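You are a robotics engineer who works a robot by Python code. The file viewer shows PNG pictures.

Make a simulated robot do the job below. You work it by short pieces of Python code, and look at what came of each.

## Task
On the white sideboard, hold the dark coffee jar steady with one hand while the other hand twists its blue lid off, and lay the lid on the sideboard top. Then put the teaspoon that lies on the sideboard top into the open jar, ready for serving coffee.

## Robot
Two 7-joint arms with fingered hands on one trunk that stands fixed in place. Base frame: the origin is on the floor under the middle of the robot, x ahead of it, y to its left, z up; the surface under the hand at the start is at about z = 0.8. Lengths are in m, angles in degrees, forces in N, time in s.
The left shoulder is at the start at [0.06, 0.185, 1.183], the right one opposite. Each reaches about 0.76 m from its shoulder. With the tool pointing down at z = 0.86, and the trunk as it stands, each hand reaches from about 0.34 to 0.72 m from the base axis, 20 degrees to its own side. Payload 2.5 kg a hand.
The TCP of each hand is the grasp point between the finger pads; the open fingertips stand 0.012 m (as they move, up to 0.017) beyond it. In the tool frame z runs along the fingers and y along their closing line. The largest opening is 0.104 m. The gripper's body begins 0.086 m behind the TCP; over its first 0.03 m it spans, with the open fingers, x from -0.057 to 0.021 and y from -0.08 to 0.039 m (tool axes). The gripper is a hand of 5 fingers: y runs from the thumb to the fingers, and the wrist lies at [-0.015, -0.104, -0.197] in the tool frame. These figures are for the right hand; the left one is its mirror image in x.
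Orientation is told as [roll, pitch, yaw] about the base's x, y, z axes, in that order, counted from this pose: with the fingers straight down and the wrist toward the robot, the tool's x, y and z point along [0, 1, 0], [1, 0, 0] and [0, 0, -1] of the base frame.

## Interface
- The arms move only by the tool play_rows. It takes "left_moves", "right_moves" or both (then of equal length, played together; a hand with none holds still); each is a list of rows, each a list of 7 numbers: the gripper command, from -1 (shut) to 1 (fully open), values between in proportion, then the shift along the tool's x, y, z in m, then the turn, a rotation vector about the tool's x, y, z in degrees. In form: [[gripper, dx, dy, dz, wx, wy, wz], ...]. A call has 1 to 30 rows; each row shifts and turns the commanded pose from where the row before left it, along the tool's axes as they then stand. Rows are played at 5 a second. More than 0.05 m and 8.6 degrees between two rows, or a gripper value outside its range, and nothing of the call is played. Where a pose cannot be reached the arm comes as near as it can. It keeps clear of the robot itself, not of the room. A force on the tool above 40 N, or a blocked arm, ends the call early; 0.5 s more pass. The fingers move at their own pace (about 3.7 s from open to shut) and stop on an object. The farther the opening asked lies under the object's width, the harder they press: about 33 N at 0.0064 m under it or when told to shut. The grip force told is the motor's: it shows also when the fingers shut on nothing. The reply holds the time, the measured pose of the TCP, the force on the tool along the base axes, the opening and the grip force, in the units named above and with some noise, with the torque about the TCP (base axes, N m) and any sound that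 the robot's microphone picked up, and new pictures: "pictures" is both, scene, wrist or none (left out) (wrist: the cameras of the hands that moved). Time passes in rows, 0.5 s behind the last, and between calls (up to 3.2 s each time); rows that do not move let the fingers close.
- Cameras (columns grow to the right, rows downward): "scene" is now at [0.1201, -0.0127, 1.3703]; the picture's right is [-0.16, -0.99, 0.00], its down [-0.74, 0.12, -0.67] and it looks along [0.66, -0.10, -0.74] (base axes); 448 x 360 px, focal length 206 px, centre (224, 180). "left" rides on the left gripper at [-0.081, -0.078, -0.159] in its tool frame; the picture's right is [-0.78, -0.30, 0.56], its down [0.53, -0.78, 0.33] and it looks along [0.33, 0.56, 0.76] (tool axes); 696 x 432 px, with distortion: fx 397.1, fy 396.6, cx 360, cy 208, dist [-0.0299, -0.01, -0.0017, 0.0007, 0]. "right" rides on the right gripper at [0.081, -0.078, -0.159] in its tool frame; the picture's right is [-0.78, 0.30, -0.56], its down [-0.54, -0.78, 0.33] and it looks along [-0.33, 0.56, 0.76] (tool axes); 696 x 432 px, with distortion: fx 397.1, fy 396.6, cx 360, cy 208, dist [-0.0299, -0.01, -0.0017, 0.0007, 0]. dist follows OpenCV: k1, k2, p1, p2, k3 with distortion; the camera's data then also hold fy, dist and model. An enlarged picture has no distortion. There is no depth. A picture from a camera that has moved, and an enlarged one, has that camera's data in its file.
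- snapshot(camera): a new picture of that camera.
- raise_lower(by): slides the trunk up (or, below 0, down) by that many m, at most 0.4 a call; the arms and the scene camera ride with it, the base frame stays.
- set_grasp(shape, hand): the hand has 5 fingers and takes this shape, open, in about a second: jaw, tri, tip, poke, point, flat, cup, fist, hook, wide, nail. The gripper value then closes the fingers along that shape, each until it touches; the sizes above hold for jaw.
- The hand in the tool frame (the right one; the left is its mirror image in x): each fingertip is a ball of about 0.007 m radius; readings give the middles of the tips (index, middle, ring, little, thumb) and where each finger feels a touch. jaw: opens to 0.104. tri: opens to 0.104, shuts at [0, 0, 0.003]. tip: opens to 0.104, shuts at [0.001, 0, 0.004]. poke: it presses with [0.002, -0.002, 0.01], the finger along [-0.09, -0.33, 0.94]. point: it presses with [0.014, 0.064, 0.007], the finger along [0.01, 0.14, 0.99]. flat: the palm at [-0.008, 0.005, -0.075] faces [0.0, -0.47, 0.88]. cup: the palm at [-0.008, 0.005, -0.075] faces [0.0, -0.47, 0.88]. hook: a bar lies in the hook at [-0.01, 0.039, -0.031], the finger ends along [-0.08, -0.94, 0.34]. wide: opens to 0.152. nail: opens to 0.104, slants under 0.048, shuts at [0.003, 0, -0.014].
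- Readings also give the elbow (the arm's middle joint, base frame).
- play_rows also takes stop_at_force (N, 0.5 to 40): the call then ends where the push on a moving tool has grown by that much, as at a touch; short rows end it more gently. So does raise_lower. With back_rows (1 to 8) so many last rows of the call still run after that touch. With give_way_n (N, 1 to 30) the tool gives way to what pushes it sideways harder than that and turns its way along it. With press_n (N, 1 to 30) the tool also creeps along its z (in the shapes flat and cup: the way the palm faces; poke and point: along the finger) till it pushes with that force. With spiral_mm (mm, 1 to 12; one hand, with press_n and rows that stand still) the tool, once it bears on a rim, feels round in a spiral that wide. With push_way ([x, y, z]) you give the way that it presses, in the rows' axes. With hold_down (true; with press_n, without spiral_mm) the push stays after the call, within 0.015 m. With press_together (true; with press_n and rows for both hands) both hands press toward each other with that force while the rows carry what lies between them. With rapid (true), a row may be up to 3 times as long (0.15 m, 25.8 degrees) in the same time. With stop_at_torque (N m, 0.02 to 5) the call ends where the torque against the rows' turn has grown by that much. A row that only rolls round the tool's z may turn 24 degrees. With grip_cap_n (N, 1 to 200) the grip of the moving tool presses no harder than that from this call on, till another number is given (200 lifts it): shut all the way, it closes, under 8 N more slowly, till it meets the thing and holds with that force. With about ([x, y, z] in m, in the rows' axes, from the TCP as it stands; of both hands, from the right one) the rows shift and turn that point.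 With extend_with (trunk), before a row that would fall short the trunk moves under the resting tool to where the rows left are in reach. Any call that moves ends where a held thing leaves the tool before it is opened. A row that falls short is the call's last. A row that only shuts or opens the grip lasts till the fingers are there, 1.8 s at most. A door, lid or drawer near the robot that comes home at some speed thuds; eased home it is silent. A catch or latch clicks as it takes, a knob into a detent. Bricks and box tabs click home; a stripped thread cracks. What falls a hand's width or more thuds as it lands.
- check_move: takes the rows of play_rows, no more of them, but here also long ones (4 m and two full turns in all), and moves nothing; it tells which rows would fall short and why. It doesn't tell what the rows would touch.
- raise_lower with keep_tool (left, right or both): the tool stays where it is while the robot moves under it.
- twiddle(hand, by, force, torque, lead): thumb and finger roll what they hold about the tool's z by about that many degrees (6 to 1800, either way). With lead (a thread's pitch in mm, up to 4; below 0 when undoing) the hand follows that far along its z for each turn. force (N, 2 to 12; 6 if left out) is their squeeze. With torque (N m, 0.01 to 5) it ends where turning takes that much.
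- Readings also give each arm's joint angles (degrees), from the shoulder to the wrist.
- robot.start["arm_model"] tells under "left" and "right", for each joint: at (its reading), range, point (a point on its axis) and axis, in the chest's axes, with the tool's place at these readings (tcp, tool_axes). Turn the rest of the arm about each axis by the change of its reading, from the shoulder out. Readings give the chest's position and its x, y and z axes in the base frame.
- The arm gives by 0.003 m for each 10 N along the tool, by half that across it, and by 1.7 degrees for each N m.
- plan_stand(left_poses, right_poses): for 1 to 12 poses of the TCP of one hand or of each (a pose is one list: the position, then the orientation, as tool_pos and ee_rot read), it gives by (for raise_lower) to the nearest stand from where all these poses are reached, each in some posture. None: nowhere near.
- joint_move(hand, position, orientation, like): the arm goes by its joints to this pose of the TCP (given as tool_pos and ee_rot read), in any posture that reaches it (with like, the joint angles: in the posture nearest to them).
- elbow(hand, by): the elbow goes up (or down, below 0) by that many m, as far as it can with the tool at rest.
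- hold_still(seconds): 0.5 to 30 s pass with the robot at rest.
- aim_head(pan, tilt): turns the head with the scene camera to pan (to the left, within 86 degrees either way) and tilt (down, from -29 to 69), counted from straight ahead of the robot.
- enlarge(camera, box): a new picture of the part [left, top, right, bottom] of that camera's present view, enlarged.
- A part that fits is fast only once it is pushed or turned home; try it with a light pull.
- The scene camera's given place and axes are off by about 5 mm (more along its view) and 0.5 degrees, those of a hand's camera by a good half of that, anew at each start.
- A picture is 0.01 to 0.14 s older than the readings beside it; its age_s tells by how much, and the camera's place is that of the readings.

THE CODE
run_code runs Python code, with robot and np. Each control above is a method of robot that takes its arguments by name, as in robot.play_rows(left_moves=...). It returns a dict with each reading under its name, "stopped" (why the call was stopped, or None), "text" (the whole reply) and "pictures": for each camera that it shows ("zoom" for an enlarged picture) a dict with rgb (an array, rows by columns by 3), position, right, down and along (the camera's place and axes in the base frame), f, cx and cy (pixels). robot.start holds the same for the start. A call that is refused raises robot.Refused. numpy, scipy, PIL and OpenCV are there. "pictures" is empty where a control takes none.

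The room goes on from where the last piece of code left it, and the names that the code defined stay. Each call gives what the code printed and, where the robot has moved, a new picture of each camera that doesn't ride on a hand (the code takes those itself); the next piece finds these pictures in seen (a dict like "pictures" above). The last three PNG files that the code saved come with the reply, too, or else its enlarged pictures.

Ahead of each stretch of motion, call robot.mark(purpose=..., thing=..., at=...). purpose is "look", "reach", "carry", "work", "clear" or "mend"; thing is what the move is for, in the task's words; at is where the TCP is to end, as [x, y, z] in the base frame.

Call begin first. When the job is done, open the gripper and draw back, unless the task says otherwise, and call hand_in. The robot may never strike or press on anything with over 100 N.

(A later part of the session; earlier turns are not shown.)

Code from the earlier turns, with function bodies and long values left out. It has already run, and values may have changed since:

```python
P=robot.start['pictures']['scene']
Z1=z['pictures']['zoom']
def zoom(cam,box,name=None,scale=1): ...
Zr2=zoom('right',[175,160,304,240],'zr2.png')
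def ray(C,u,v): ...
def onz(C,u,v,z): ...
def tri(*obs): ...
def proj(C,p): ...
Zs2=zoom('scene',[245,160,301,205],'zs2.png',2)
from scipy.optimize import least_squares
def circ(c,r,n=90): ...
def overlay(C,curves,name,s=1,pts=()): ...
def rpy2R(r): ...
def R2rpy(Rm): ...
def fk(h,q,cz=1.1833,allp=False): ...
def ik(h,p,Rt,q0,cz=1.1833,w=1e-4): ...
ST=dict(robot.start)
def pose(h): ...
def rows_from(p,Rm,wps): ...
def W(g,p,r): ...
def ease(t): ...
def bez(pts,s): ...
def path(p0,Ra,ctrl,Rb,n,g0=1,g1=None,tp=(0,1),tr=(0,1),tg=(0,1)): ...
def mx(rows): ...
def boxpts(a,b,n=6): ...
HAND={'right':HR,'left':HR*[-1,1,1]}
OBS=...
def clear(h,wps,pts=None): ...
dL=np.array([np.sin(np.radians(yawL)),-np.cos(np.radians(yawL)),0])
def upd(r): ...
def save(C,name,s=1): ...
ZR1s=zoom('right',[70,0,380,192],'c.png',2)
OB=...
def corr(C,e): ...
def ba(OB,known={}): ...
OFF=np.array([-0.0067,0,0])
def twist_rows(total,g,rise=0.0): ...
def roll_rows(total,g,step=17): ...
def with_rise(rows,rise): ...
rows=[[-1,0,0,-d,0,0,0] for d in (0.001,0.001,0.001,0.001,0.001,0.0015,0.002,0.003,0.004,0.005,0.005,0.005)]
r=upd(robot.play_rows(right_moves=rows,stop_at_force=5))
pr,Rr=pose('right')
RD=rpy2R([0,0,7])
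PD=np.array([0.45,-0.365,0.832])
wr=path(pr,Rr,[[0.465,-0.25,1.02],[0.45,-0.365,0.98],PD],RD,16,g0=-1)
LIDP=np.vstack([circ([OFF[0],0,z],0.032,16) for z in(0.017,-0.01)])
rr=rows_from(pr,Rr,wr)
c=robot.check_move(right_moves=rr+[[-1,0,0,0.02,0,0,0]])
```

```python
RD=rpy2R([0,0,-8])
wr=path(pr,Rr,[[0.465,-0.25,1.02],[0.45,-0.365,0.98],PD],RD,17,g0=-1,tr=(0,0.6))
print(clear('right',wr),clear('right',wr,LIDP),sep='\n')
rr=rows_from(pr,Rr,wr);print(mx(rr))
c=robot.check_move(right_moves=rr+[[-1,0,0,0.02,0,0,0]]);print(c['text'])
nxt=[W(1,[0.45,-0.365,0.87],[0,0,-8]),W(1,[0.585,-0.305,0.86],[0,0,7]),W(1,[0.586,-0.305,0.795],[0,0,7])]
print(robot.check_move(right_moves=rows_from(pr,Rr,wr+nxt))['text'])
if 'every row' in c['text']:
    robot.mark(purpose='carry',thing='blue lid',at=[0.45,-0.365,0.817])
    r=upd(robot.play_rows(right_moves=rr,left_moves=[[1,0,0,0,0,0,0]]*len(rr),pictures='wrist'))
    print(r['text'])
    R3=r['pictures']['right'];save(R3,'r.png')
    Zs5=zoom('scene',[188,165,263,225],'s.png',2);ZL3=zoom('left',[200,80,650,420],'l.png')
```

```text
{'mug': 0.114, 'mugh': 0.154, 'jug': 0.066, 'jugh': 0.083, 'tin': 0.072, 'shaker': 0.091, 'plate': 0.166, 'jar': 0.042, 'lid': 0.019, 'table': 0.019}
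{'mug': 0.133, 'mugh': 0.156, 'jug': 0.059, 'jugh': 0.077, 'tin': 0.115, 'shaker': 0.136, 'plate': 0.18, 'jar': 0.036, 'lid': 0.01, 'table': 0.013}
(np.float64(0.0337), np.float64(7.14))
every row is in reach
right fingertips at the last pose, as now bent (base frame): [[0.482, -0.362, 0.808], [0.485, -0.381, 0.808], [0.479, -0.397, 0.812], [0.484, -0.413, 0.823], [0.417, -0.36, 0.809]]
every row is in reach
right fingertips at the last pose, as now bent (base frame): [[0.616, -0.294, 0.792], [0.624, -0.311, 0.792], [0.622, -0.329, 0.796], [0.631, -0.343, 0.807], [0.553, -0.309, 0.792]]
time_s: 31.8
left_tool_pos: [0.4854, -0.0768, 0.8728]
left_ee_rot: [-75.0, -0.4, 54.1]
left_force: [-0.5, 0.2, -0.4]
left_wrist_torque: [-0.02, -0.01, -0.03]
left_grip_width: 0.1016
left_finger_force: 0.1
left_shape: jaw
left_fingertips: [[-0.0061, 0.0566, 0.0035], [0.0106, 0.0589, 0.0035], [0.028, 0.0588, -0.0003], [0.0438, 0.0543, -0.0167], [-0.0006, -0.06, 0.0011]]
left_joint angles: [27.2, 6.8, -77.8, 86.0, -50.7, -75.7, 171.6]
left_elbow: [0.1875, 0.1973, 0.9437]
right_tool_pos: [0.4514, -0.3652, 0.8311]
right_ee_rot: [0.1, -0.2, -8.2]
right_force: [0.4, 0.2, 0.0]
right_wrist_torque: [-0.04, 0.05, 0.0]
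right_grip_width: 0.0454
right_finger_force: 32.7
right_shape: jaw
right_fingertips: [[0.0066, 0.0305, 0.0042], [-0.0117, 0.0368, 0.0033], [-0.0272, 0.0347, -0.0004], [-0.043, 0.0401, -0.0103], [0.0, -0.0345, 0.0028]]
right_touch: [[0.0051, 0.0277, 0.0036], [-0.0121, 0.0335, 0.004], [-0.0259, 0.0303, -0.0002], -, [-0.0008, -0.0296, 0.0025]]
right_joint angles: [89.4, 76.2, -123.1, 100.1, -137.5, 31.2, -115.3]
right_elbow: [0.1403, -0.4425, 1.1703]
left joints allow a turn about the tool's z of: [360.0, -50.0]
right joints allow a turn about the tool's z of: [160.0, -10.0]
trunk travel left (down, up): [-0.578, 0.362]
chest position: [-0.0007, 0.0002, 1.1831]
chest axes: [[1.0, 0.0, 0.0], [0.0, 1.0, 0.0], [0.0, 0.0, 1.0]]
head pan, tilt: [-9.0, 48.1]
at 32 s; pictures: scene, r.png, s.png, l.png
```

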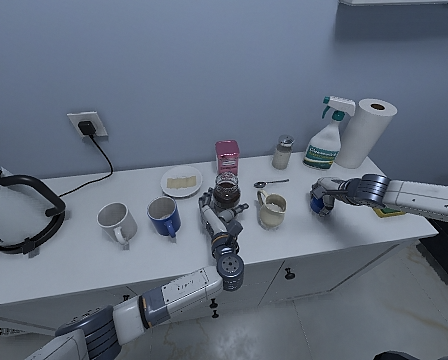

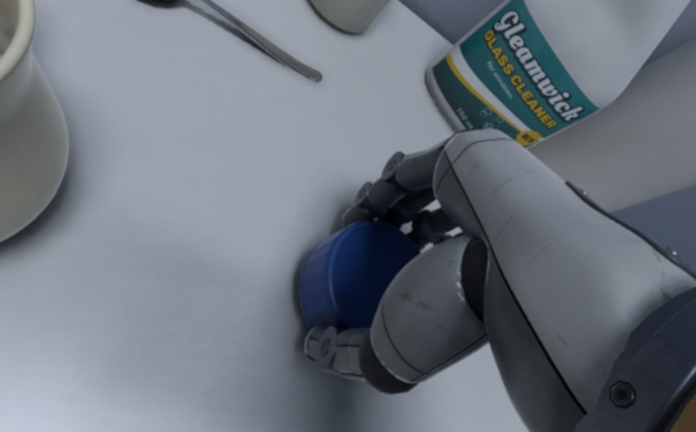

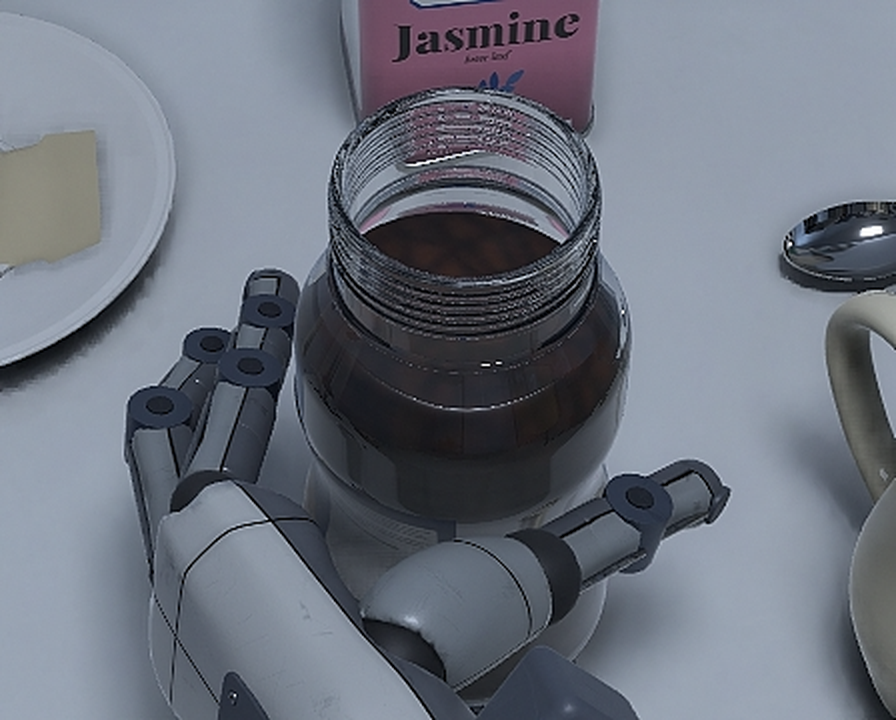

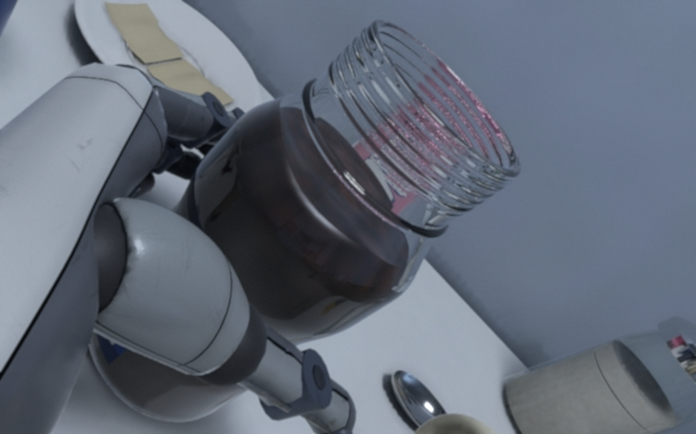

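```python
ZR3=zoom('right',[130,0,410,120],'r.png',2)
robot.mark(purpose='carry',thing='blue lid',at=[0.45,-0.365,0.817])
rows=[[-1,0,0,d,0,0,0] for d in (0.004,0.004,0.003,0.002,0.002,0.002,0.002,0.002,0.002,0.002)]
r=upd(robot.play_rows(right_moves=rows,stop_at_force=2.5))
print(r['text'])
z=zoom('scene',[295,175,351,220],'s.png',2)
```

```text
time_s: 34.2
left_tool_pos: [0.4859, -0.0782, 0.8734]
left_ee_rot: [-75.0, -0.4, 54.1]
left_force: [0.4, 0.5, -0.3]
left_wrist_torque: [-0.03, -0.02, 0.02]
left_grip_width: 0.1016
left_finger_force: 0.0
left_shape: jaw
left_fingertips: [[-0.0061, 0.0566, 0.0035], [0.0106, 0.0589, 0.0035], [0.028, 0.0588, -0.0003], [0.0438, 0.0543, -0.0167], [-0.0006, -0.06, 0.0011]]
left_joint angles: [27.2, 6.8, -77.8, 86.0, -50.7, -75.7, 171.6]
left_elbow: [0.1875, 0.1973, 0.9437]
right_tool_pos: [0.4512, -0.3646, 0.8129]
right_ee_rot: [0.1, -0.3, -8.1]
right_force: [-0.5, -0.3, 0.4]
right_wrist_torque: [0.01, -0.03, -0.02]
right_grip_width: 0.0453
right_finger_force: 33.6
right_shape: jaw
right_fingertips: [[0.0063, 0.0314, 0.0038], [-0.0117, 0.0368, 0.0033], [-0.0272, 0.0331, -0.0001], [-0.043, 0.0401, -0.0103], [0.0014, -0.0334, 0.0033]]
right_touch: [[0.0033, 0.028, 0.0042], [-0.0106, 0.0328, 0.0043], [-0.0254, 0.0291, 0.0005], -, [-0.0009, -0.0305, 0.0033]]
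right_joint angles: [85.4, 74.2, -122.4, 97.9, -142.0, 29.2, -110.4]
right_elbow: [0.1487, -0.4411, 1.1629]
right joints allow a turn about the tool's z of: [150.0, -10.0]
trunk travel left (down, up): [-0.578, 0.362]
chest position: [-0.0007, 0.0002, 1.1831]
chest axes: [[1.0, 0.0, 0.0001], [0.0, 1.0, 0.0], [-0.0001, 0.0, 1.0]]
head pan, tilt: [-9.0, 48.1]
stopped in row 9 (right hand): the force on the tool changed by as much as was asked; the commanded pose now lies on the row's line, as far along as the tool got
at 34 s; pictures: scene, r.png, s.png
```

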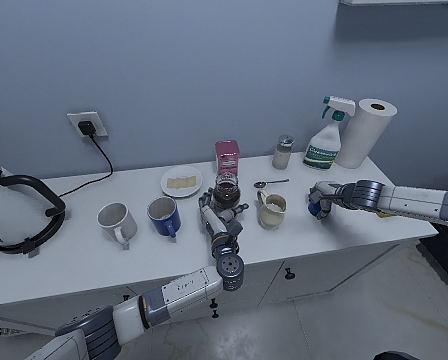

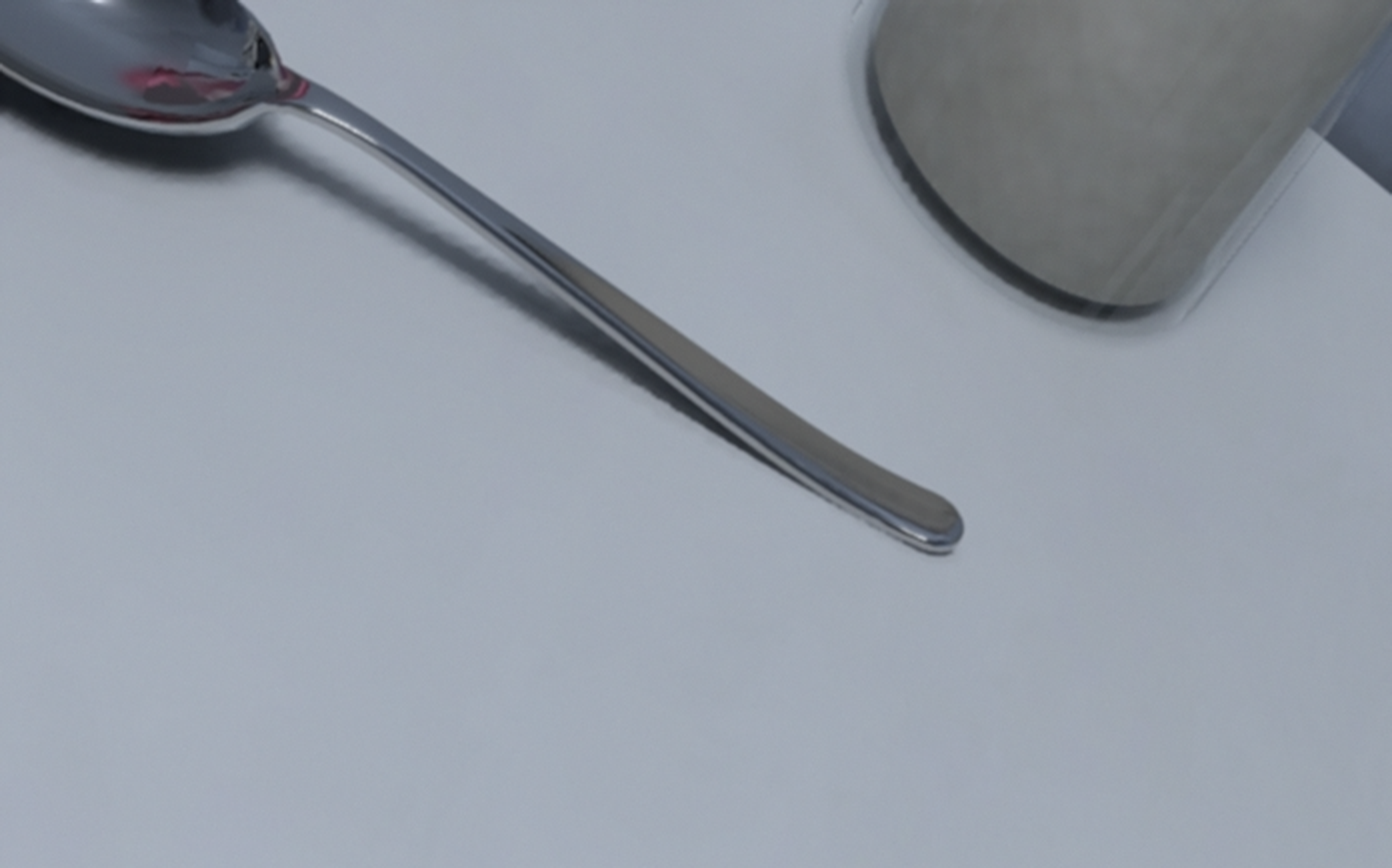

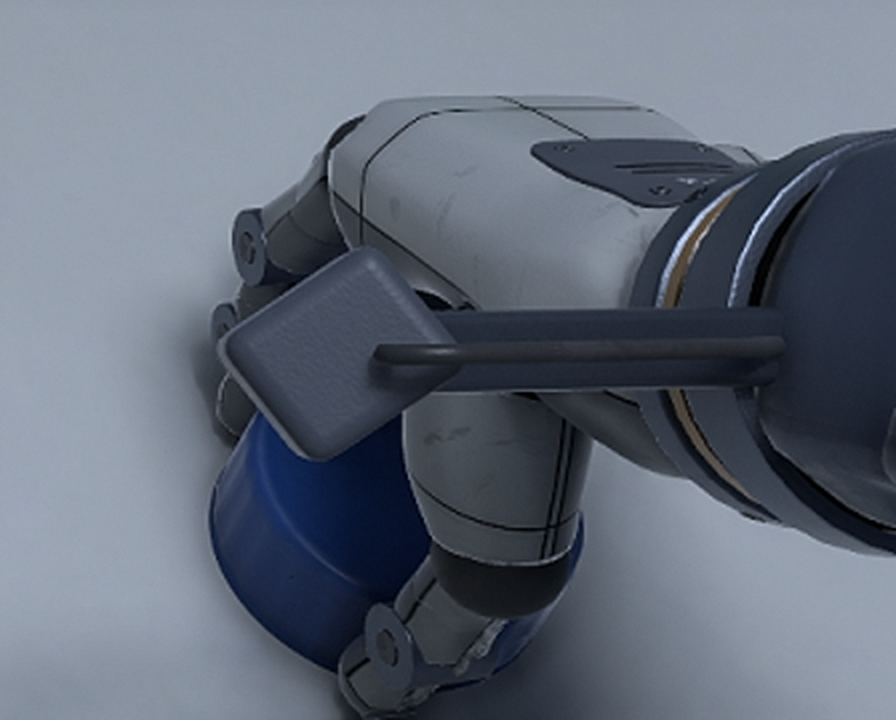

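```python
OB['send'].append(('r',ZR3,959/2,535/2));OB['sneck'].append(('r',ZR3,290/2,86/2))
OB['stip'].append(('l',ZL3,397,372))
OB['mouth']=[('s',Zs5,465/2,186/2),('l',ZL3,446,98)]
E,PT=ba(OB)
ZT=0.798
pts=[onz(corr(ZR3,E['r']),u/2,v/2,ZT+0.002) for u,v in((850,70),(872,160),(940,250),(1020,305),(1100,332),(1165,328))]
pts+=[onz(corr(ZR1s,E['r']),u/2,v/2,ZT+0.002) for u,v in((372,180),(410,255),(480,305),(560,325),(620,315),(652,285))]
pts+=[onz(corr(Zs2,E['s']),u/2,v/2,ZT+0.002) for u,v in((412,75),(450,130),(560,172),(640,160),(683,122))]
pts=np.array(pts);s=least_squares(lambda x:np.hypot(pts[:,0]-x[0],pts[:,1]-x[1])-x[2],[0.66,-0.31,0.03]);print(s.x,s.fun)
SH=s.x
o,d=ray(corr(Z1,E['s']),348,40);t=(SH[0]-o[0])/d[0];print('shaker top',o+t*d)
ax=PT['stip']-PT['send'];print(np.linalg.norm(ax),np.degrees(np.arctan2(-ax[0],ax[1])))
M=PT['mouth']
cs=[circ(M,0.029),circ(M,0.026),circ([*M[:2],0.925],0.028),circ([*SH[:2],0.8],SH[2]),circ([*SH[:2],0.88],SH[2])]
overlay(corr(ZL3,E['l']),cs,'l.png',2);overlay(corr(Zs5,E['s']),cs,'s.png',2)
# handle profile
C=corr(ZR3,E['r']);n=np.cross(ax,[0,0,1]);n/=np.linalg.norm(n)
for u,v in((350,118),(450,185),(550,255),(650,333),(750,405),(850,472),(930,515)):
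    o,d=ray(C,u/2,v/2);p=o+d*((PT['send']-o)@n)/(d@n);print(p,np.linalg.norm((p-PT['send'])[:2]))
C=corr(Zr2,E['r'])
for a,b in(((548,337),(536,360)),((480,300),(468,323)),((420,268),(410,288)),((350,231),(343,244))): print(onz(C,*a,0.803),np.abs((onz(C,*a,0.803)-onz(C,*b,0.803))@n))
```

```text
cost 7.52275082647351 {'s': array([-0.0012, -0.0001,  0.0065, -0.0011,  0.0002, -0.0031]), 'l': array([-0.0009,  0.0018,  0.0009, -0.0033, -0.0025,  0.0008]), 'r': array([ 0.0021,  0.0017, -0.0006, -0.0028, -0.0023, -0.0002])}
lid [ 0.4828 -0.0752  0.9632] [0.001  0.0009 0.0019]
send [ 0.5881 -0.3297  0.7997] [0.001  0.0009 0.0023]
stip [ 0.5716 -0.1892  0.8114] [0.0009 0.0008 0.0023]
sneck [ 0.5768 -0.2374  0.8123] [0.0009 0.0007 0.0022]
t1 [0.6529 0.0081 0.8088] [0.0029 0.0017 0.0051]
t3 [0.608  0.1135 0.8134] [0.003  0.0026 0.0061]
tin [ 0.6702 -0.1107  0.9142] [0.0037 0.0015 0.0039]
shk [ 0.6724 -0.3208  0.9273] [0.0095 0.0046 0.0093]
mouth [ 0.4815 -0.077   0.9589] [0.0027 0.0012 0.0023]
[ 0.6702 -0.3211  0.0333] [-0.0008  0.001   0.0017  0.0007  0.0001  0.0003  0.0001 -0.0004 -0.0009 -0.0009 -0.0002  0.0002  0.0013  0.0002 -0.0009 -0.001  -0.0006]
shaker top [ 0.6702 -0.3189  0.9297]
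0.141892563498159 6.720579890588733
[ 0.578  -0.2437  0.8117] 0.08657495165481952
[ 0.5794 -0.2555  0.8102] 0.07466997342728368
[ 0.5809 -0.2682  0.8081] 0.06188824358208319
[ 0.5826 -0.2822  0.8048] 0.04779861615986412
[ 0.5843 -0.2969  0.8021] 0.03297929884537445
[ 0.5861 -0.3123  0.8001] 0.01743142004102778
[ 0.5875 -0.3246  0.8001] 0.005127208069416745
[ 0.5889 -0.318   0.803 ] 0.008324804605126707
[ 0.5875 -0.2955  0.803 ] 0.00822354389489054
[ 0.5862 -0.2762  0.803 ] 0.0070214980729882
[ 0.5845 -0.2543  0.803 ] 0.0045824012330089765
at 34 s; pictures: l.png, s.png
```

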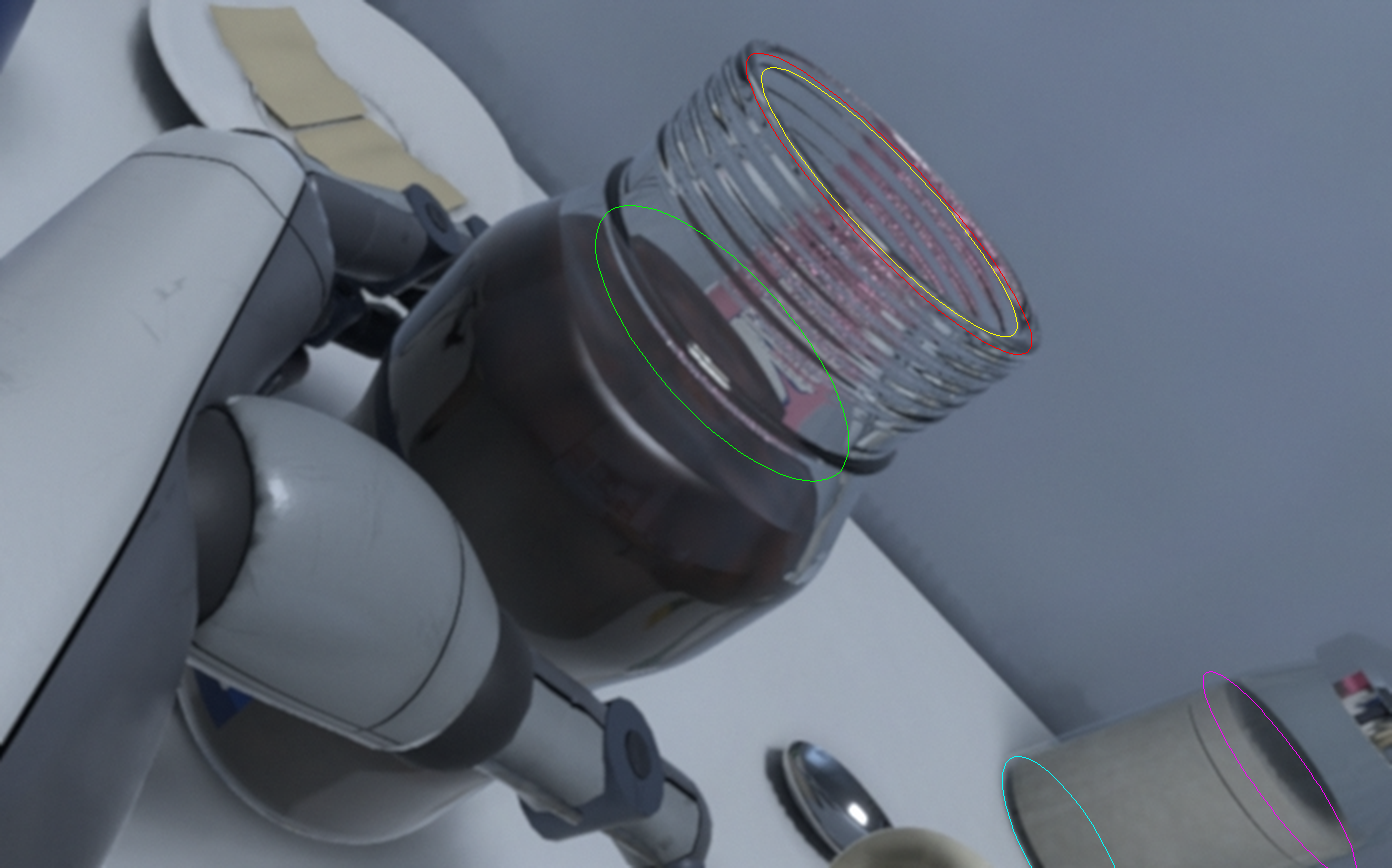

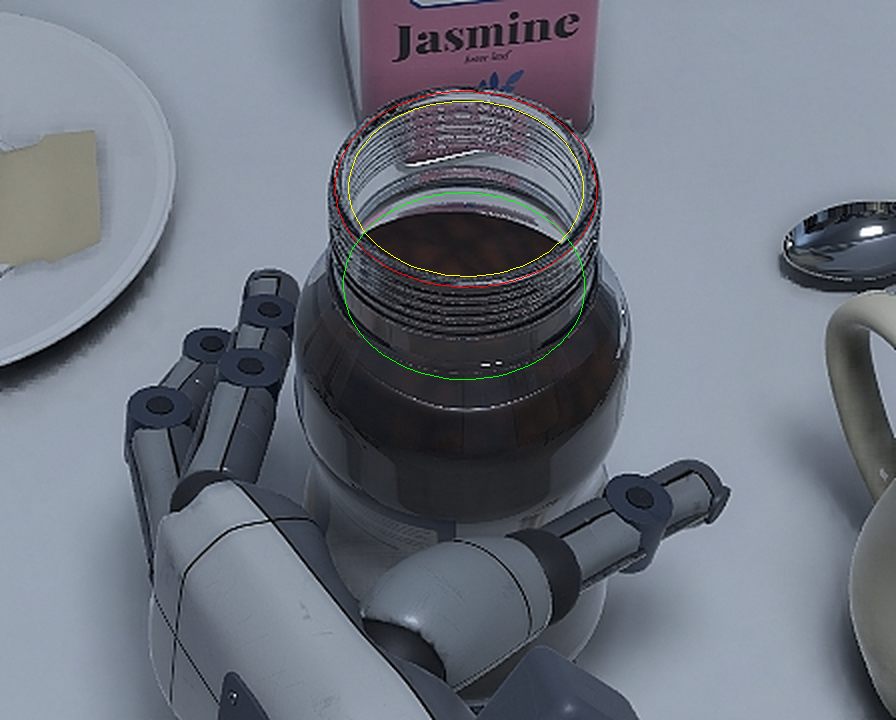

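```python
OBS['shaker']=(0.670,-0.321,0.034,0.932)
robot.mark(purpose='clear',thing='blue lid',at=[0.455,-0.362,0.865])
pr,Rr=pose('right')
wr=path(pr,Rr,[pr+[0,0,0.035],pr+[0.005,0.003,0.052]],Rr,5,g0=0.65)
r=upd(robot.play_rows(right_moves=[[0.65,0,0,0,0,0,0]]+rows_from(pr,Rr,wr)))
print(r['stopped'],r['right_tool_pos'],r['right_grip_width'],[k for k in r if 'sound' in k])
robot.mark(purpose='reach',thing='teaspoon',at=[0.584,-0.293,0.80])
r=upd(robot.set_grasp(shape='nail',hand='right'));print(r['text'])
R4=robot.snapshot(camera='right')['pictures']['right'];save(R4,'r.png')
z=zoom('scene',[280,150,380,230],'s.png',2)
```

```text
None [0.4551, -0.3631, 0.8644] 0.0858 []
time_s: 37.4
left_tool_pos: [0.486, -0.0783, 0.8734]
left_ee_rot: [-75.0, -0.4, 54.1]
left_force: [-0.3, -0.6, 0.8]
left_wrist_torque: [0.04, -0.02, 0.03]
left_grip_width: 0.1016
left_finger_force: 0.1
left_shape: jaw
left_fingertips: [[-0.0061, 0.0566, 0.0035], [0.0106, 0.0589, 0.0035], [0.028, 0.0588, -0.0003], [0.0438, 0.0543, -0.0167], [-0.0006, -0.06, 0.0011]]
left_joint angles: [27.2, 6.8, -77.8, 86.0, -50.7, -75.7, 171.6]
left_elbow: [0.1875, 0.1973, 0.9437]
right_tool_pos: [0.4553, -0.3631, 0.8644]
right_ee_rot: [0.1, -0.3, -8.2]
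right_force: [0.9, -0.1, 0.4]
right_wrist_torque: [0.03, 0.0, -0.04]
right_grip_width: 0.0969
right_finger_force: 0.1
right_shape: nail
right_fingertips: [[0.0012, 0.0559, 0.003], [-0.0087, -0.0043, -0.0432], [-0.0265, -0.0071, -0.051], [-0.0364, -0.0098, -0.0567], [0.0001, -0.059, 0.002]]
right_joint angles: [93.8, 78.7, -120.4, 103.5, -130.3, 36.8, -122.9]
right_elbow: [0.129, -0.4488, 1.1774]
trunk travel left (down, up): [-0.578, 0.362]
chest position: [-0.0007, 0.0002, 1.1831]
chest axes: [[1.0, 0.0, 0.0], [0.0, 1.0, 0.0], [0.0, 0.0, 1.0]]
head pan, tilt: [-9.0, 48.1]
at 38 s; pictures: scene, r.png, s.png
```

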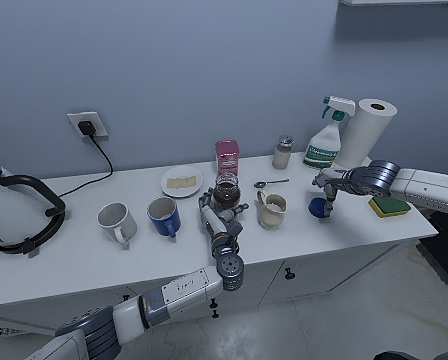

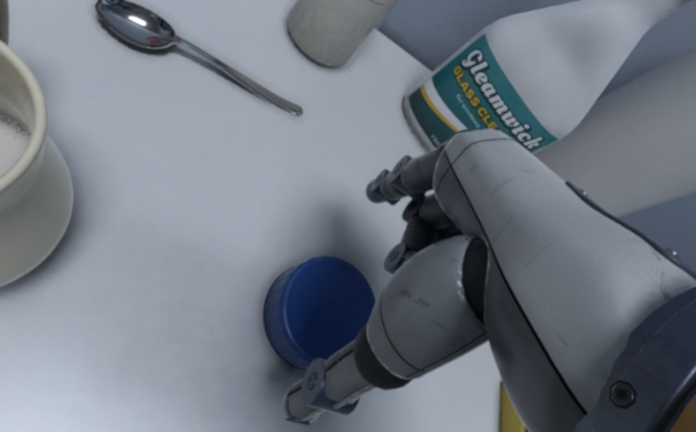

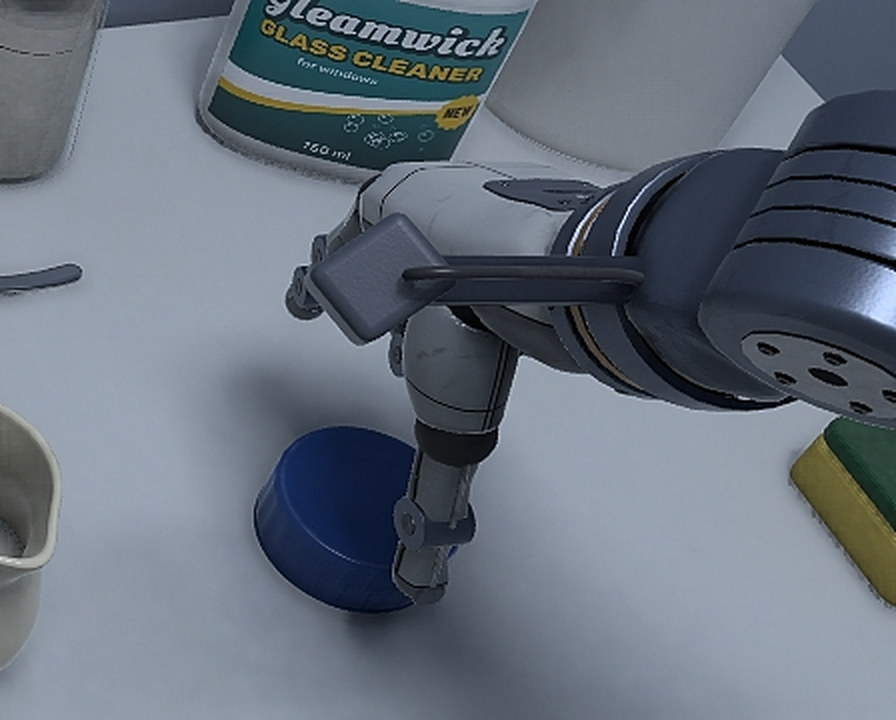

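```python
OBS['jar']=(0.4818,-0.0768,0.04,0.925);OBS['lid']=(0.4818,-0.0768,0.03,0.96)
print('kettle handle',onz(P,64,205,0.98),onz(P,30,180,1.05))
OBS['kettle']=(0.46,0.46,0.13,1.05)
pl,Rl=pose('left');pr,Rr=pose('right')
RP=rpy2R([-60,0,30]);PP=np.array([0.46,0.27,1.17])
wl=path(pl,Rl,[pl-0.035*dL+[0,0,0.08],[0.39,0.02,1.12],PP],RP,22,tr=(0.3,1))
print(clear('left',wl))
u=ax/np.linalg.norm(ax[:2]);SG=PT['send']+u*0.028;print(SG)
RS=rpy2R([0,0,6.7]);PS=np.array([0.572,-0.3045,0.822])
wr=path(pr,Rr,[[0.53,-0.32,0.865],PS],RS,22,g0=-0.635)
rl=rows_from(pl,Rl,wl);rr=rows_from(pr,Rr,wr);print(mx(rl),mx(rr))
print(clear('right',wr))
print(robot.check_move(left_moves=rl,right_moves=rr)['text'])
q=np.array(ST['left_joint angles'])
for g,p,Rm in wl[1::2]:
    q,e,er=ik('left',p,Rm,q);pp=fk('left',q,allp=True)[2];print(q.round(0),pp[3].round(2),pp[5].round(2))
```

```text
kettle handle [0.4474 0.3079 0.98  ] [0.4676 0.3433 1.05  ]
{'mug': 0.017, 'mugh': 0.023, 'jug': 0.022, 'jugh': 0.043, 'tin': 0.098, 'shaker': 0.244, 'plate': 0.055, 'jar': 0.008, 'lid': 0.017, 'kettle': 0.066, 'table': 0.014}
[ 0.5849 -0.3019  0.802 ]
(np.float64(0.0354), np.float64(2.75)) (np.float64(0.0096), np.float64(1.01))
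{'mug': 0.275, 'mugh': 0.291, 'jug': 0.052, 'jugh': 0.056, 'tin': 0.113, 'shaker': -0.012, 'plate': 0.254, 'jar': 0.096, 'lid': 0.101, 'kettle': 0.537, 'table': 0.009}
left hand would fall short: row 13, 14, 15, 16, 17, 18, 19, 20, 21 (row 13: joint 4 at its end (1 is at the shoulder); short by 0.033 m and 2.0 degrees; another posture of the arm reaches the last pose; with extend_with the robot looks for a place from which the rows are in reach)
left fingertips at the last pose, as now bent (base frame): [[0.513, 0.294, 1.173], [0.511, 0.302, 1.158], [0.505, 0.312, 1.145], [0.489, 0.329, 1.141], [0.409, 0.24, 1.169]]
right fingertips at the last pose, as now bent (base frame): [[0.627, -0.295, 0.82], [0.569, -0.312, 0.87], [0.568, -0.329, 0.878], [0.568, -0.341, 0.885], [0.512, -0.31, 0.821]]
[ 27.   7. -78.  88. -51. -76. 171.] [0.19 0.2  0.94] [ 0.27 -0.05  0.91]
[ 27.   9. -77.  93. -49. -79. 167.] [0.19 0.21 0.95] [ 0.26 -0.04  0.93]
[ 27.  12. -76. 102. -48. -82. 162.] [0.19 0.22 0.95] [ 0.25 -0.03  0.96]
[ 28.  16. -75. 115. -45. -87. 155.] [0.19 0.24 0.95] [ 0.24 -0.01  1.  ]
[ 30.  23. -71. 129. -37. -91. 146.] [0.19 0.27 0.97] [0.23 0.03 1.05]
[ 34.  34. -62. 144. -21. -92. 139.] [0.2  0.32 0.99] [0.22 0.09 1.11]
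[ 61.  59. -66. 144.  13. -76. 149.] [0.2  0.41 1.12] [0.26 0.16 1.16]
[ 78.  85. -70. 144.  37. -51. 139.] [0.1  0.45 1.18] [0.25 0.24 1.21]
[ 79.  96. -67. 137.  59. -39. 116.] [0.05 0.46 1.19] [0.26 0.3  1.23]
[ 81.  98. -66. 125.  84. -36.  88.] [0.04 0.45 1.19] [0.27 0.35 1.25]
[ 82.  98. -66. 120.  92. -37.  78.] [0.04 0.45 1.19] [0.28 0.37 1.26]
at 40 s; pictures: scene
```

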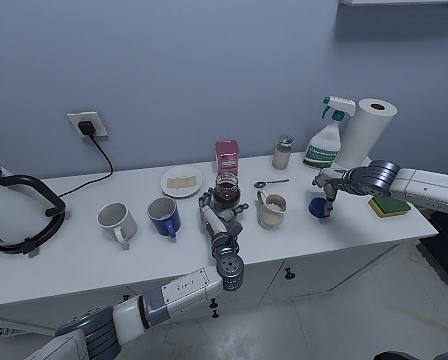

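```python
HN=np.vstack([boxpts([-0.058,-0.02,-0.07],[0.02,0.045,-0.015]),boxpts([-0.058,-0.08,-0.13],[0.024,0.045,-0.075]),boxpts([-0.01,-0.05,-0.086],[0.015,0.03,-0.002]),boxpts([-0.055,-0.144,-0.237],[0.025,-0.064,-0.157],3),boxpts([0.056,-0.103,-0.184],[0.106,-0.053,-0.134],3)])
HAND['right']=HN
RP=rpy2R([-65,0,15]);PP=np.array([0.52,0.25,1.16])
wl=path(pl,Rl,[pl-0.05*dL+[0,0,0.09],[0.48,0.0,1.10],[0.53,0.12,1.15],PP],RP,22,tr=(0.3,1))
cl=clear('left',wl);print(cl,clear('right',wr),sep='\n')
rl=rows_from(pl,Rl,wl);print(mx(rl))
c=robot.check_move(left_moves=rl,right_moves=rr);print(c['text'])
if 'every row' in c['text'] and min(cl.values())>0.006:
    robot.mark(purpose='reach',thing='teaspoon',at=[0.585,-0.302,0.80])
    r=upd(robot.play_rows(left_moves=rl,right_moves=rr,pictures='wrist'));print(r['text'])
    R5=r['pictures']['right'];L5=r['pictures']['left'];save(R5,'r.png');save(L5,'l.png')
    z=zoom('scene',[240,125,340,205],'s.png',2)
```

```text
{'mug': 0.015, 'mugh': 0.022, 'jug': 0.022, 'jugh': 0.043, 'tin': 0.099, 'shaker': 0.245, 'plate': 0.055, 'jar': 0.005, 'lid': 0.007, 'kettle': 0.083, 'table': 0.015}
{'mug': 0.275, 'mugh': 0.291, 'jug': 0.052, 'jugh': 0.056, 'tin': 0.122, 'shaker': 0.016, 'plate': 0.256, 'jar': 0.096, 'lid': 0.101, 'kettle': 0.537, 'table': 0.022}
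(np.float64(0.0327), np.float64(3.92))
every row is in reach
left fingertips at the last pose, as now bent (base frame): [[0.577, 0.26, 1.164], [0.578, 0.267, 1.148], [0.575, 0.277, 1.134], [0.564, 0.297, 1.128], [0.463, 0.234, 1.159]]
right fingertips at the last pose, as now bent (base frame): [[0.627, -0.295, 0.82], [0.569, -0.312, 0.87], [0.568, -0.329, 0.878], [0.568, -0.341, 0.885], [0.512, -0.31, 0.821]]
at 42 s; pictures: scene
```

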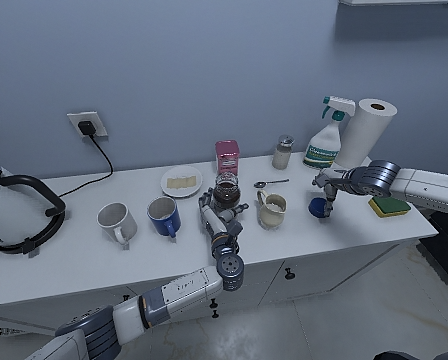

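```python
wl=path(pl,Rl,[pl-0.05*dL+[-0.003,-0.004,0.07],pl-0.075*dL+[-0.003,-0.004,0.19],[0.52,0.0,1.13],[0.53,0.13,1.15],PP],RP,24,tr=(0.35,1))
wr=path(pr,Rr,[[0.53,-0.32,0.865],PS],RS,24,g0=-0.635)
cl=clear('left',wl);print(cl)
rl=rows_from(pl,Rl,wl);rr=rows_from(pr,Rr,wr);print(mx(rl))
c=robot.check_move(left_moves=rl,right_moves=rr);print(c['text'])
if 'every row' in c['text'] and min(cl.values())>0.006:
    robot.mark(purpose='reach',thing='teaspoon',at=[0.585,-0.302,0.80])
    r=upd(robot.play_rows(left_moves=rl,right_moves=rr,pictures='wrist'));print(r['text'])
    R5=r['pictures']['right'];L5=r['pictures']['left'];save(R5,'r.png');save(L5,'l.png')
    z=zoom('scene',[200,115,340,228],'s.png',2)
```

```text
{'mug': 0.02, 'mugh': 0.026, 'jug': 0.022, 'jugh': 0.043, 'tin': 0.099, 'shaker': 0.245, 'plate': 0.055, 'jar': 0.01, 'lid': 0.02, 'kettle': 0.083, 'table': 0.015}
(np.float64(0.0301), np.float64(3.86))
every row is in reach
left fingertips at the last pose, as now bent (base frame): [[0.577, 0.26, 1.163], [0.578, 0.266, 1.148], [0.575, 0.277, 1.134], [0.564, 0.297, 1.127], [0.463, 0.234, 1.159]]
right fingertips at the last pose, as now bent (base frame): [[0.627, -0.295, 0.82], [0.569, -0.312, 0.87], [0.568, -0.329, 0.878], [0.568, -0.341, 0.885], [0.512, -0.31, 0.821]]
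time_s: 49.7
left_tool_pos: [0.5206, 0.2507, 1.1605]
left_ee_rot: [-65.1, 0.1, 14.8]
left_force: [0.7, -0.1, -0.1]
left_wrist_torque: [0.0, -0.03, -0.04]
left_grip_width: 0.1016
left_finger_force: 0.0
left_shape: jaw
left_fingertips: [[-0.0061, 0.0566, 0.0035], [0.0106, 0.0589, 0.0035], [0.028, 0.0588, -0.0003], [0.0438, 0.0543, -0.0167], [-0.0006, -0.06, 0.0011]]
left_joint angles: [47.0, 74.7, -28.2, 96.1, 110.3, -45.4, 45.5]
left_elbow: [0.1327, 0.4415, 1.1408]
right_tool_pos: [0.572, -0.303, 0.8232]
right_ee_rot: [0.3, 0.0, 6.8]
right_force: [-0.2, 0.4, -0.5]
right_wrist_torque: [-0.03, 0.0, 0.02]
right_grip_width: 0.0182
right_finger_force: 0.0
right_shape: nail
right_fingertips: [[0.0026, 0.0165, -0.013], [-0.009, -0.0038, -0.0467], [-0.0246, -0.0074, -0.0547], [-0.0365, -0.0079, -0.0622], [0.0021, -0.0171, -0.0155]]
right_joint angles: [85.2, 47.9, -120.7, 66.6, -93.3, 21.4, -158.3]
right_elbow: [0.2531, -0.3718, 1.1572]
left joints allow a turn about the tool's z of: [100.0, -110.0]
right joints allow a turn about the tool's z of: [0.0, 0.0]
trunk travel left (down, up): [-0.578, 0.362]
chest position: [-0.0007, 0.0002, 1.1829]
chest axes: [[1.0, 0.0, 0.0], [0.0, 1.0, 0.0], [0.0, 0.0, 1.0]]
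head pan, tilt: [-9.0, 48.1]
at 50 s; pictures: scene, r.png, l.png, s.png
```

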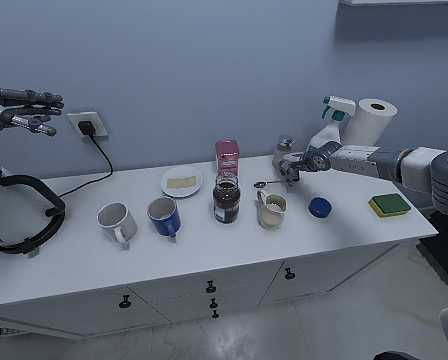

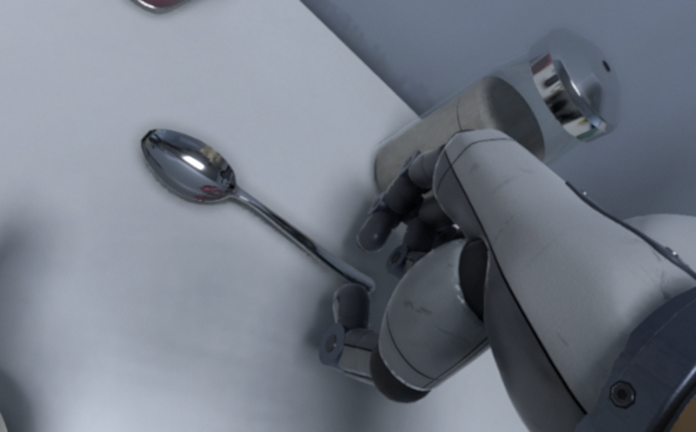

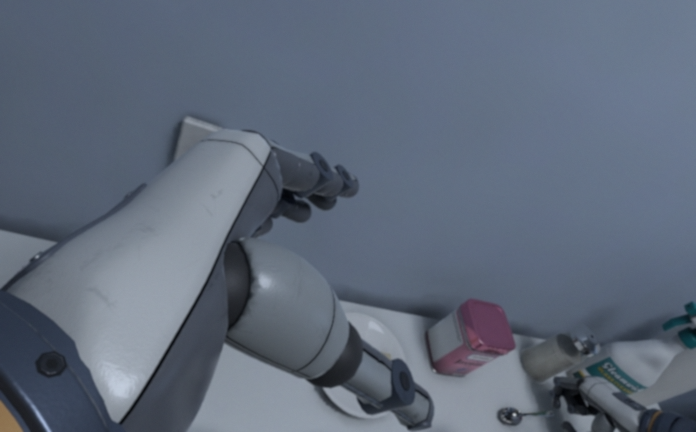

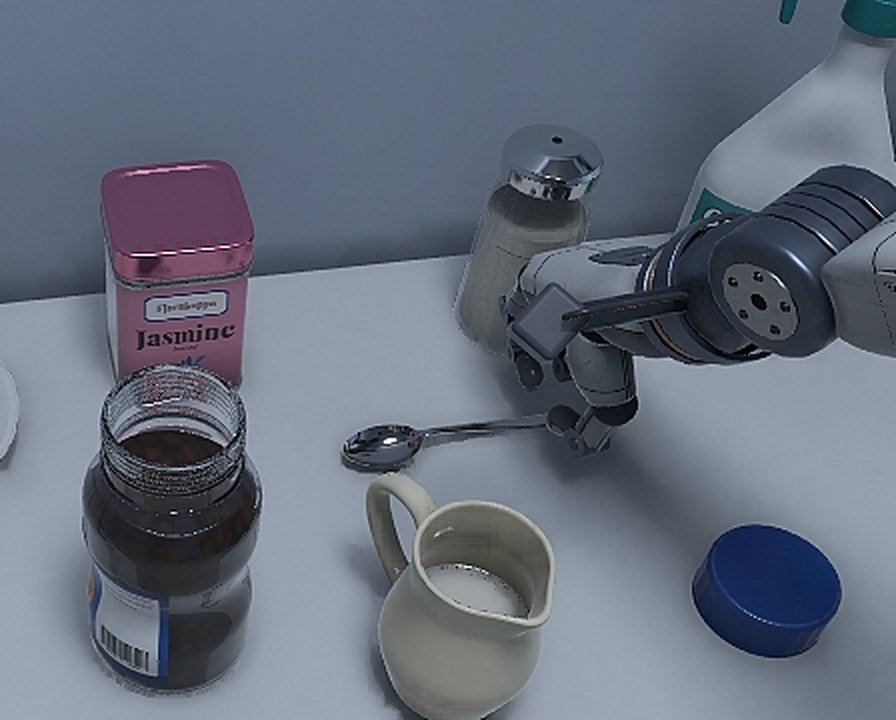

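```python
ZR5=zoom('right',[120,110,480,334]);ZL5=zoom('left',[490,320,670,431])
pr,Rr=pose('right')
tips=np.array(ST['right_fingertips'])@Rr.T+pr
overlay(corr(ZR5,E['r']),[np.array([PT['send'],SG,PT['sneck'],PT['stip']]),circ([*SH[:2],0.8],SH[2])],'r.png',2,pts=[SG,tips[0],tips[4]])
def tl(p): return np.array(p)@Rr.T+pr
overlay(corr(ZL5,E['l']),[tl([[0,0.04,0],[0,0.04,-0.1]]),tl([[0,0.05,0],[0,0.05,-0.1]]),circ([*SH[:2],0.8],SH[2]),circ([*SH[:2],0.87],SH[2])],'l.png',2,pts=[tips[0],tips[4]])
```

```text
at 50 s; pictures: r.png, l.png
```

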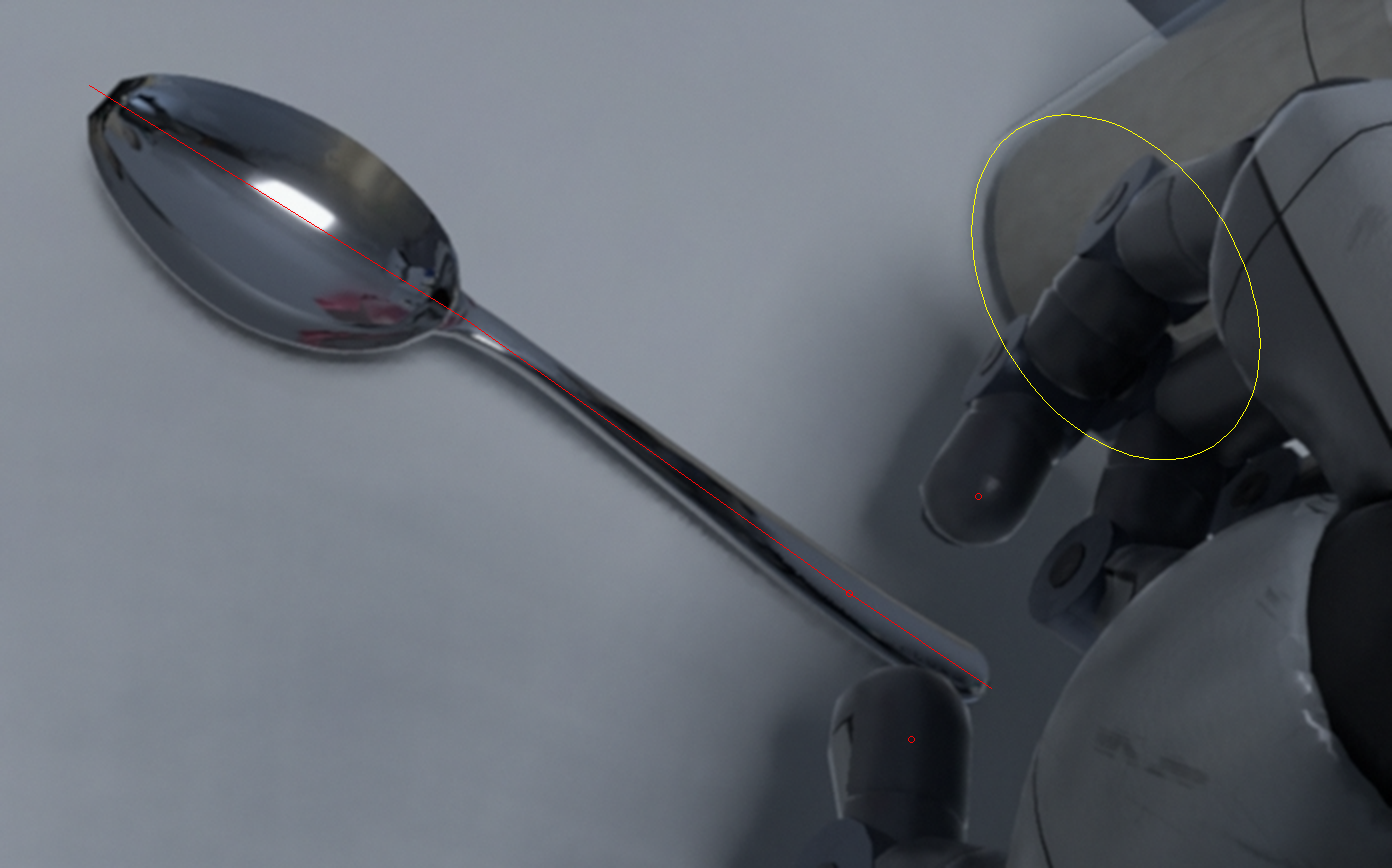

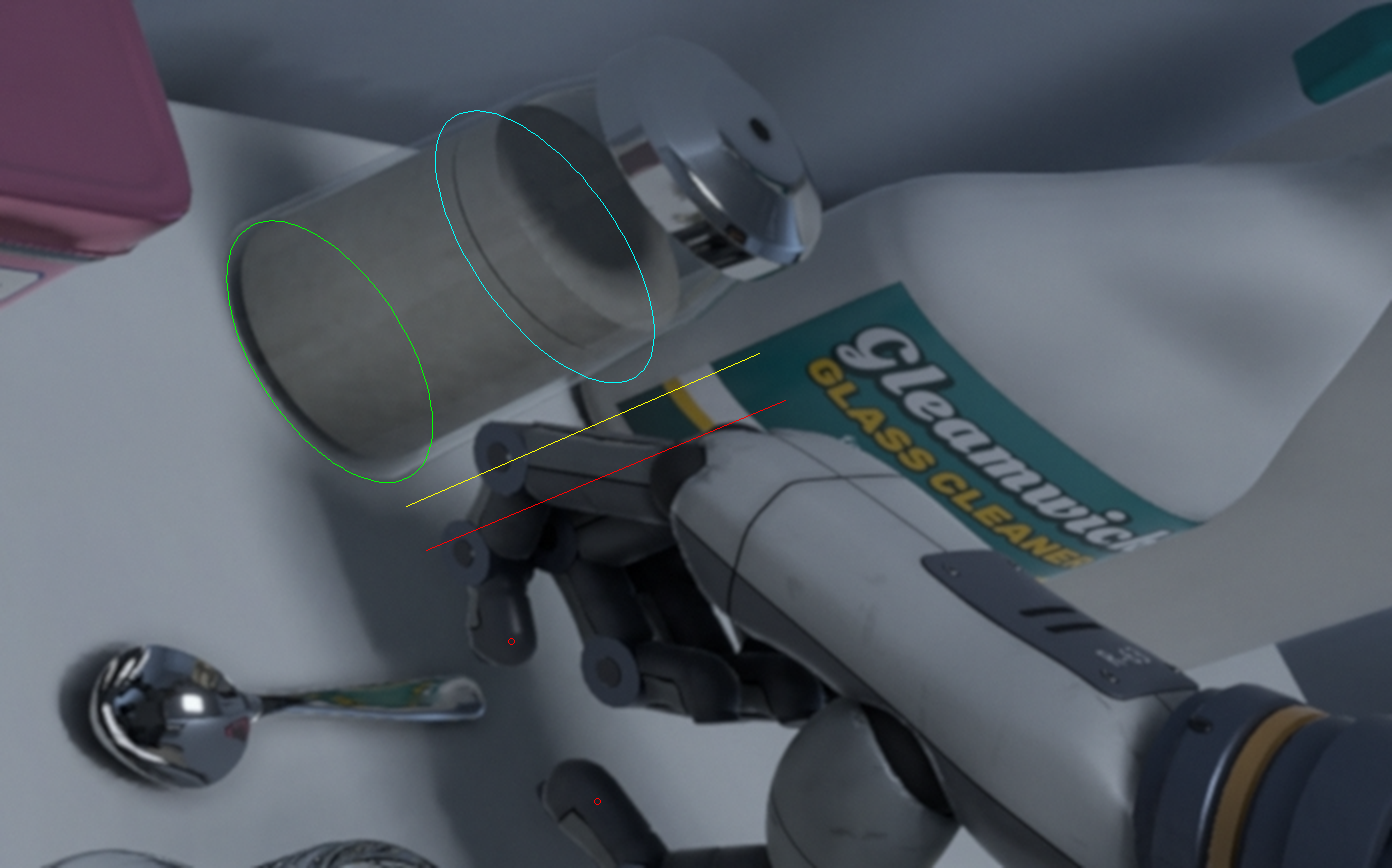

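```python
SG=PT['send']+u*0.036
GS=np.array([SG[0],SG[1],0.798])-RS@np.array([0.0025,0.0002,0]);print(GS)
pr,Rr=pose('right')
wr=path(pr,Rr,[GS+[0,0,0.02],GS],RS,6,g0=-0.635)
rr=rows_from(pr,Rr,wr)
c=robot.check_move(right_moves=rr+[[-0.635,0,0,0.01,0,0,0]]);print(c['text'])
if 'every row' in c['text']:
    robot.mark(purpose='reach',thing='teaspoon',at=[float(GS[0]),float(GS[1]),0.792])
    r=upd(robot.play_rows(right_moves=rr));print(r['stopped'],r['right_tool_pos'],r['right_force'])
    if not r['stopped']:
        r=upd(robot.play_rows(right_moves=[[-0.635,0,0,0,0,0,0]]*5,press_n=3));print(r['text'])
    ZR6=zoom('right',[120,110,480,334],'r.png',2);ZL6=zoom('left',[490,320,670,431],'l.png',2)
```

```text
[ 0.584  -0.2964  0.798 ]
every row is in reach
right fingertips at the last pose, as now bent (base frame): [[0.6, -0.291, 0.8], [0.581, -0.306, 0.835], [0.58, -0.322, 0.843], [0.58, -0.333, 0.85], [0.566, -0.296, 0.802]]
None [0.5835, -0.2964, 0.7971] [-0.7, -0.1, -0.9]
time_s: 52.3
left_tool_pos: [0.5203, 0.2508, 1.1606]
left_ee_rot: [-65.1, 0.1, 14.8]
left_force: [0.3, -0.2, 0.4]
left_mean force: [0.08, -0.08, 0.26]
left_wrist_torque: [0.02, 0.0, -0.01]
left_grip_width: 0.1016
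left_finger_force: 0.1
left_shape: jaw
left_fingertips: [[-0.0061, 0.0566, 0.0035], [0.0106, 0.0589, 0.0035], [0.028, 0.0588, -0.0003], [0.0438, 0.0543, -0.0167], [-0.0006, -0.06, 0.0011]]
left_joint angles: [46.9, 74.8, -28.2, 96.1, 110.3, -45.3, 45.6]
left_elbow: [0.1262, 0.4434, 1.1396]
right_tool_pos: [0.5848, -0.2972, 0.7936]
right_ee_rot: [-0.2, 0.1, 6.7]
right_force: [-0.1, -0.3, 3.0]
right_mean force: [-0.15, -0.27, 1.0]
right_wrist_torque: [0.0, -0.03, 0.0]
right_grip_width: 0.0188
right_finger_force: 0.1
right_shape: nail
right_fingertips: [[0.0033, 0.0157, -0.014], [-0.009, -0.0038, -0.0467], [-0.0246, -0.0074, -0.0547], [-0.0365, -0.0079, -0.0622], [0.0021, -0.0171, -0.0155]]
right_touch: [[0.0057, 0.0145, -0.007], -, -, -, [0.002, -0.0167, -0.007]]
right_joint angles: [78.8, 42.2, -118.1, 57.3, -88.6, 19.3, -163.7]
right_elbow: [0.2653, -0.353, 1.1356]
right joints allow a turn about the tool's z of: [0.0, 0.0]
trunk travel left (down, up): [-0.578, 0.362]
chest position: [-0.001, 0.0003, 1.183]
chest axes: [[1.0, 0.0, 0.0003], [0.0, 1.0, -0.0001], [-0.0003, 0.0001, 1.0]]
head pan, tilt: [-9.0, 48.1]
at 52 s; pictures: scene, r.png, l.png
```

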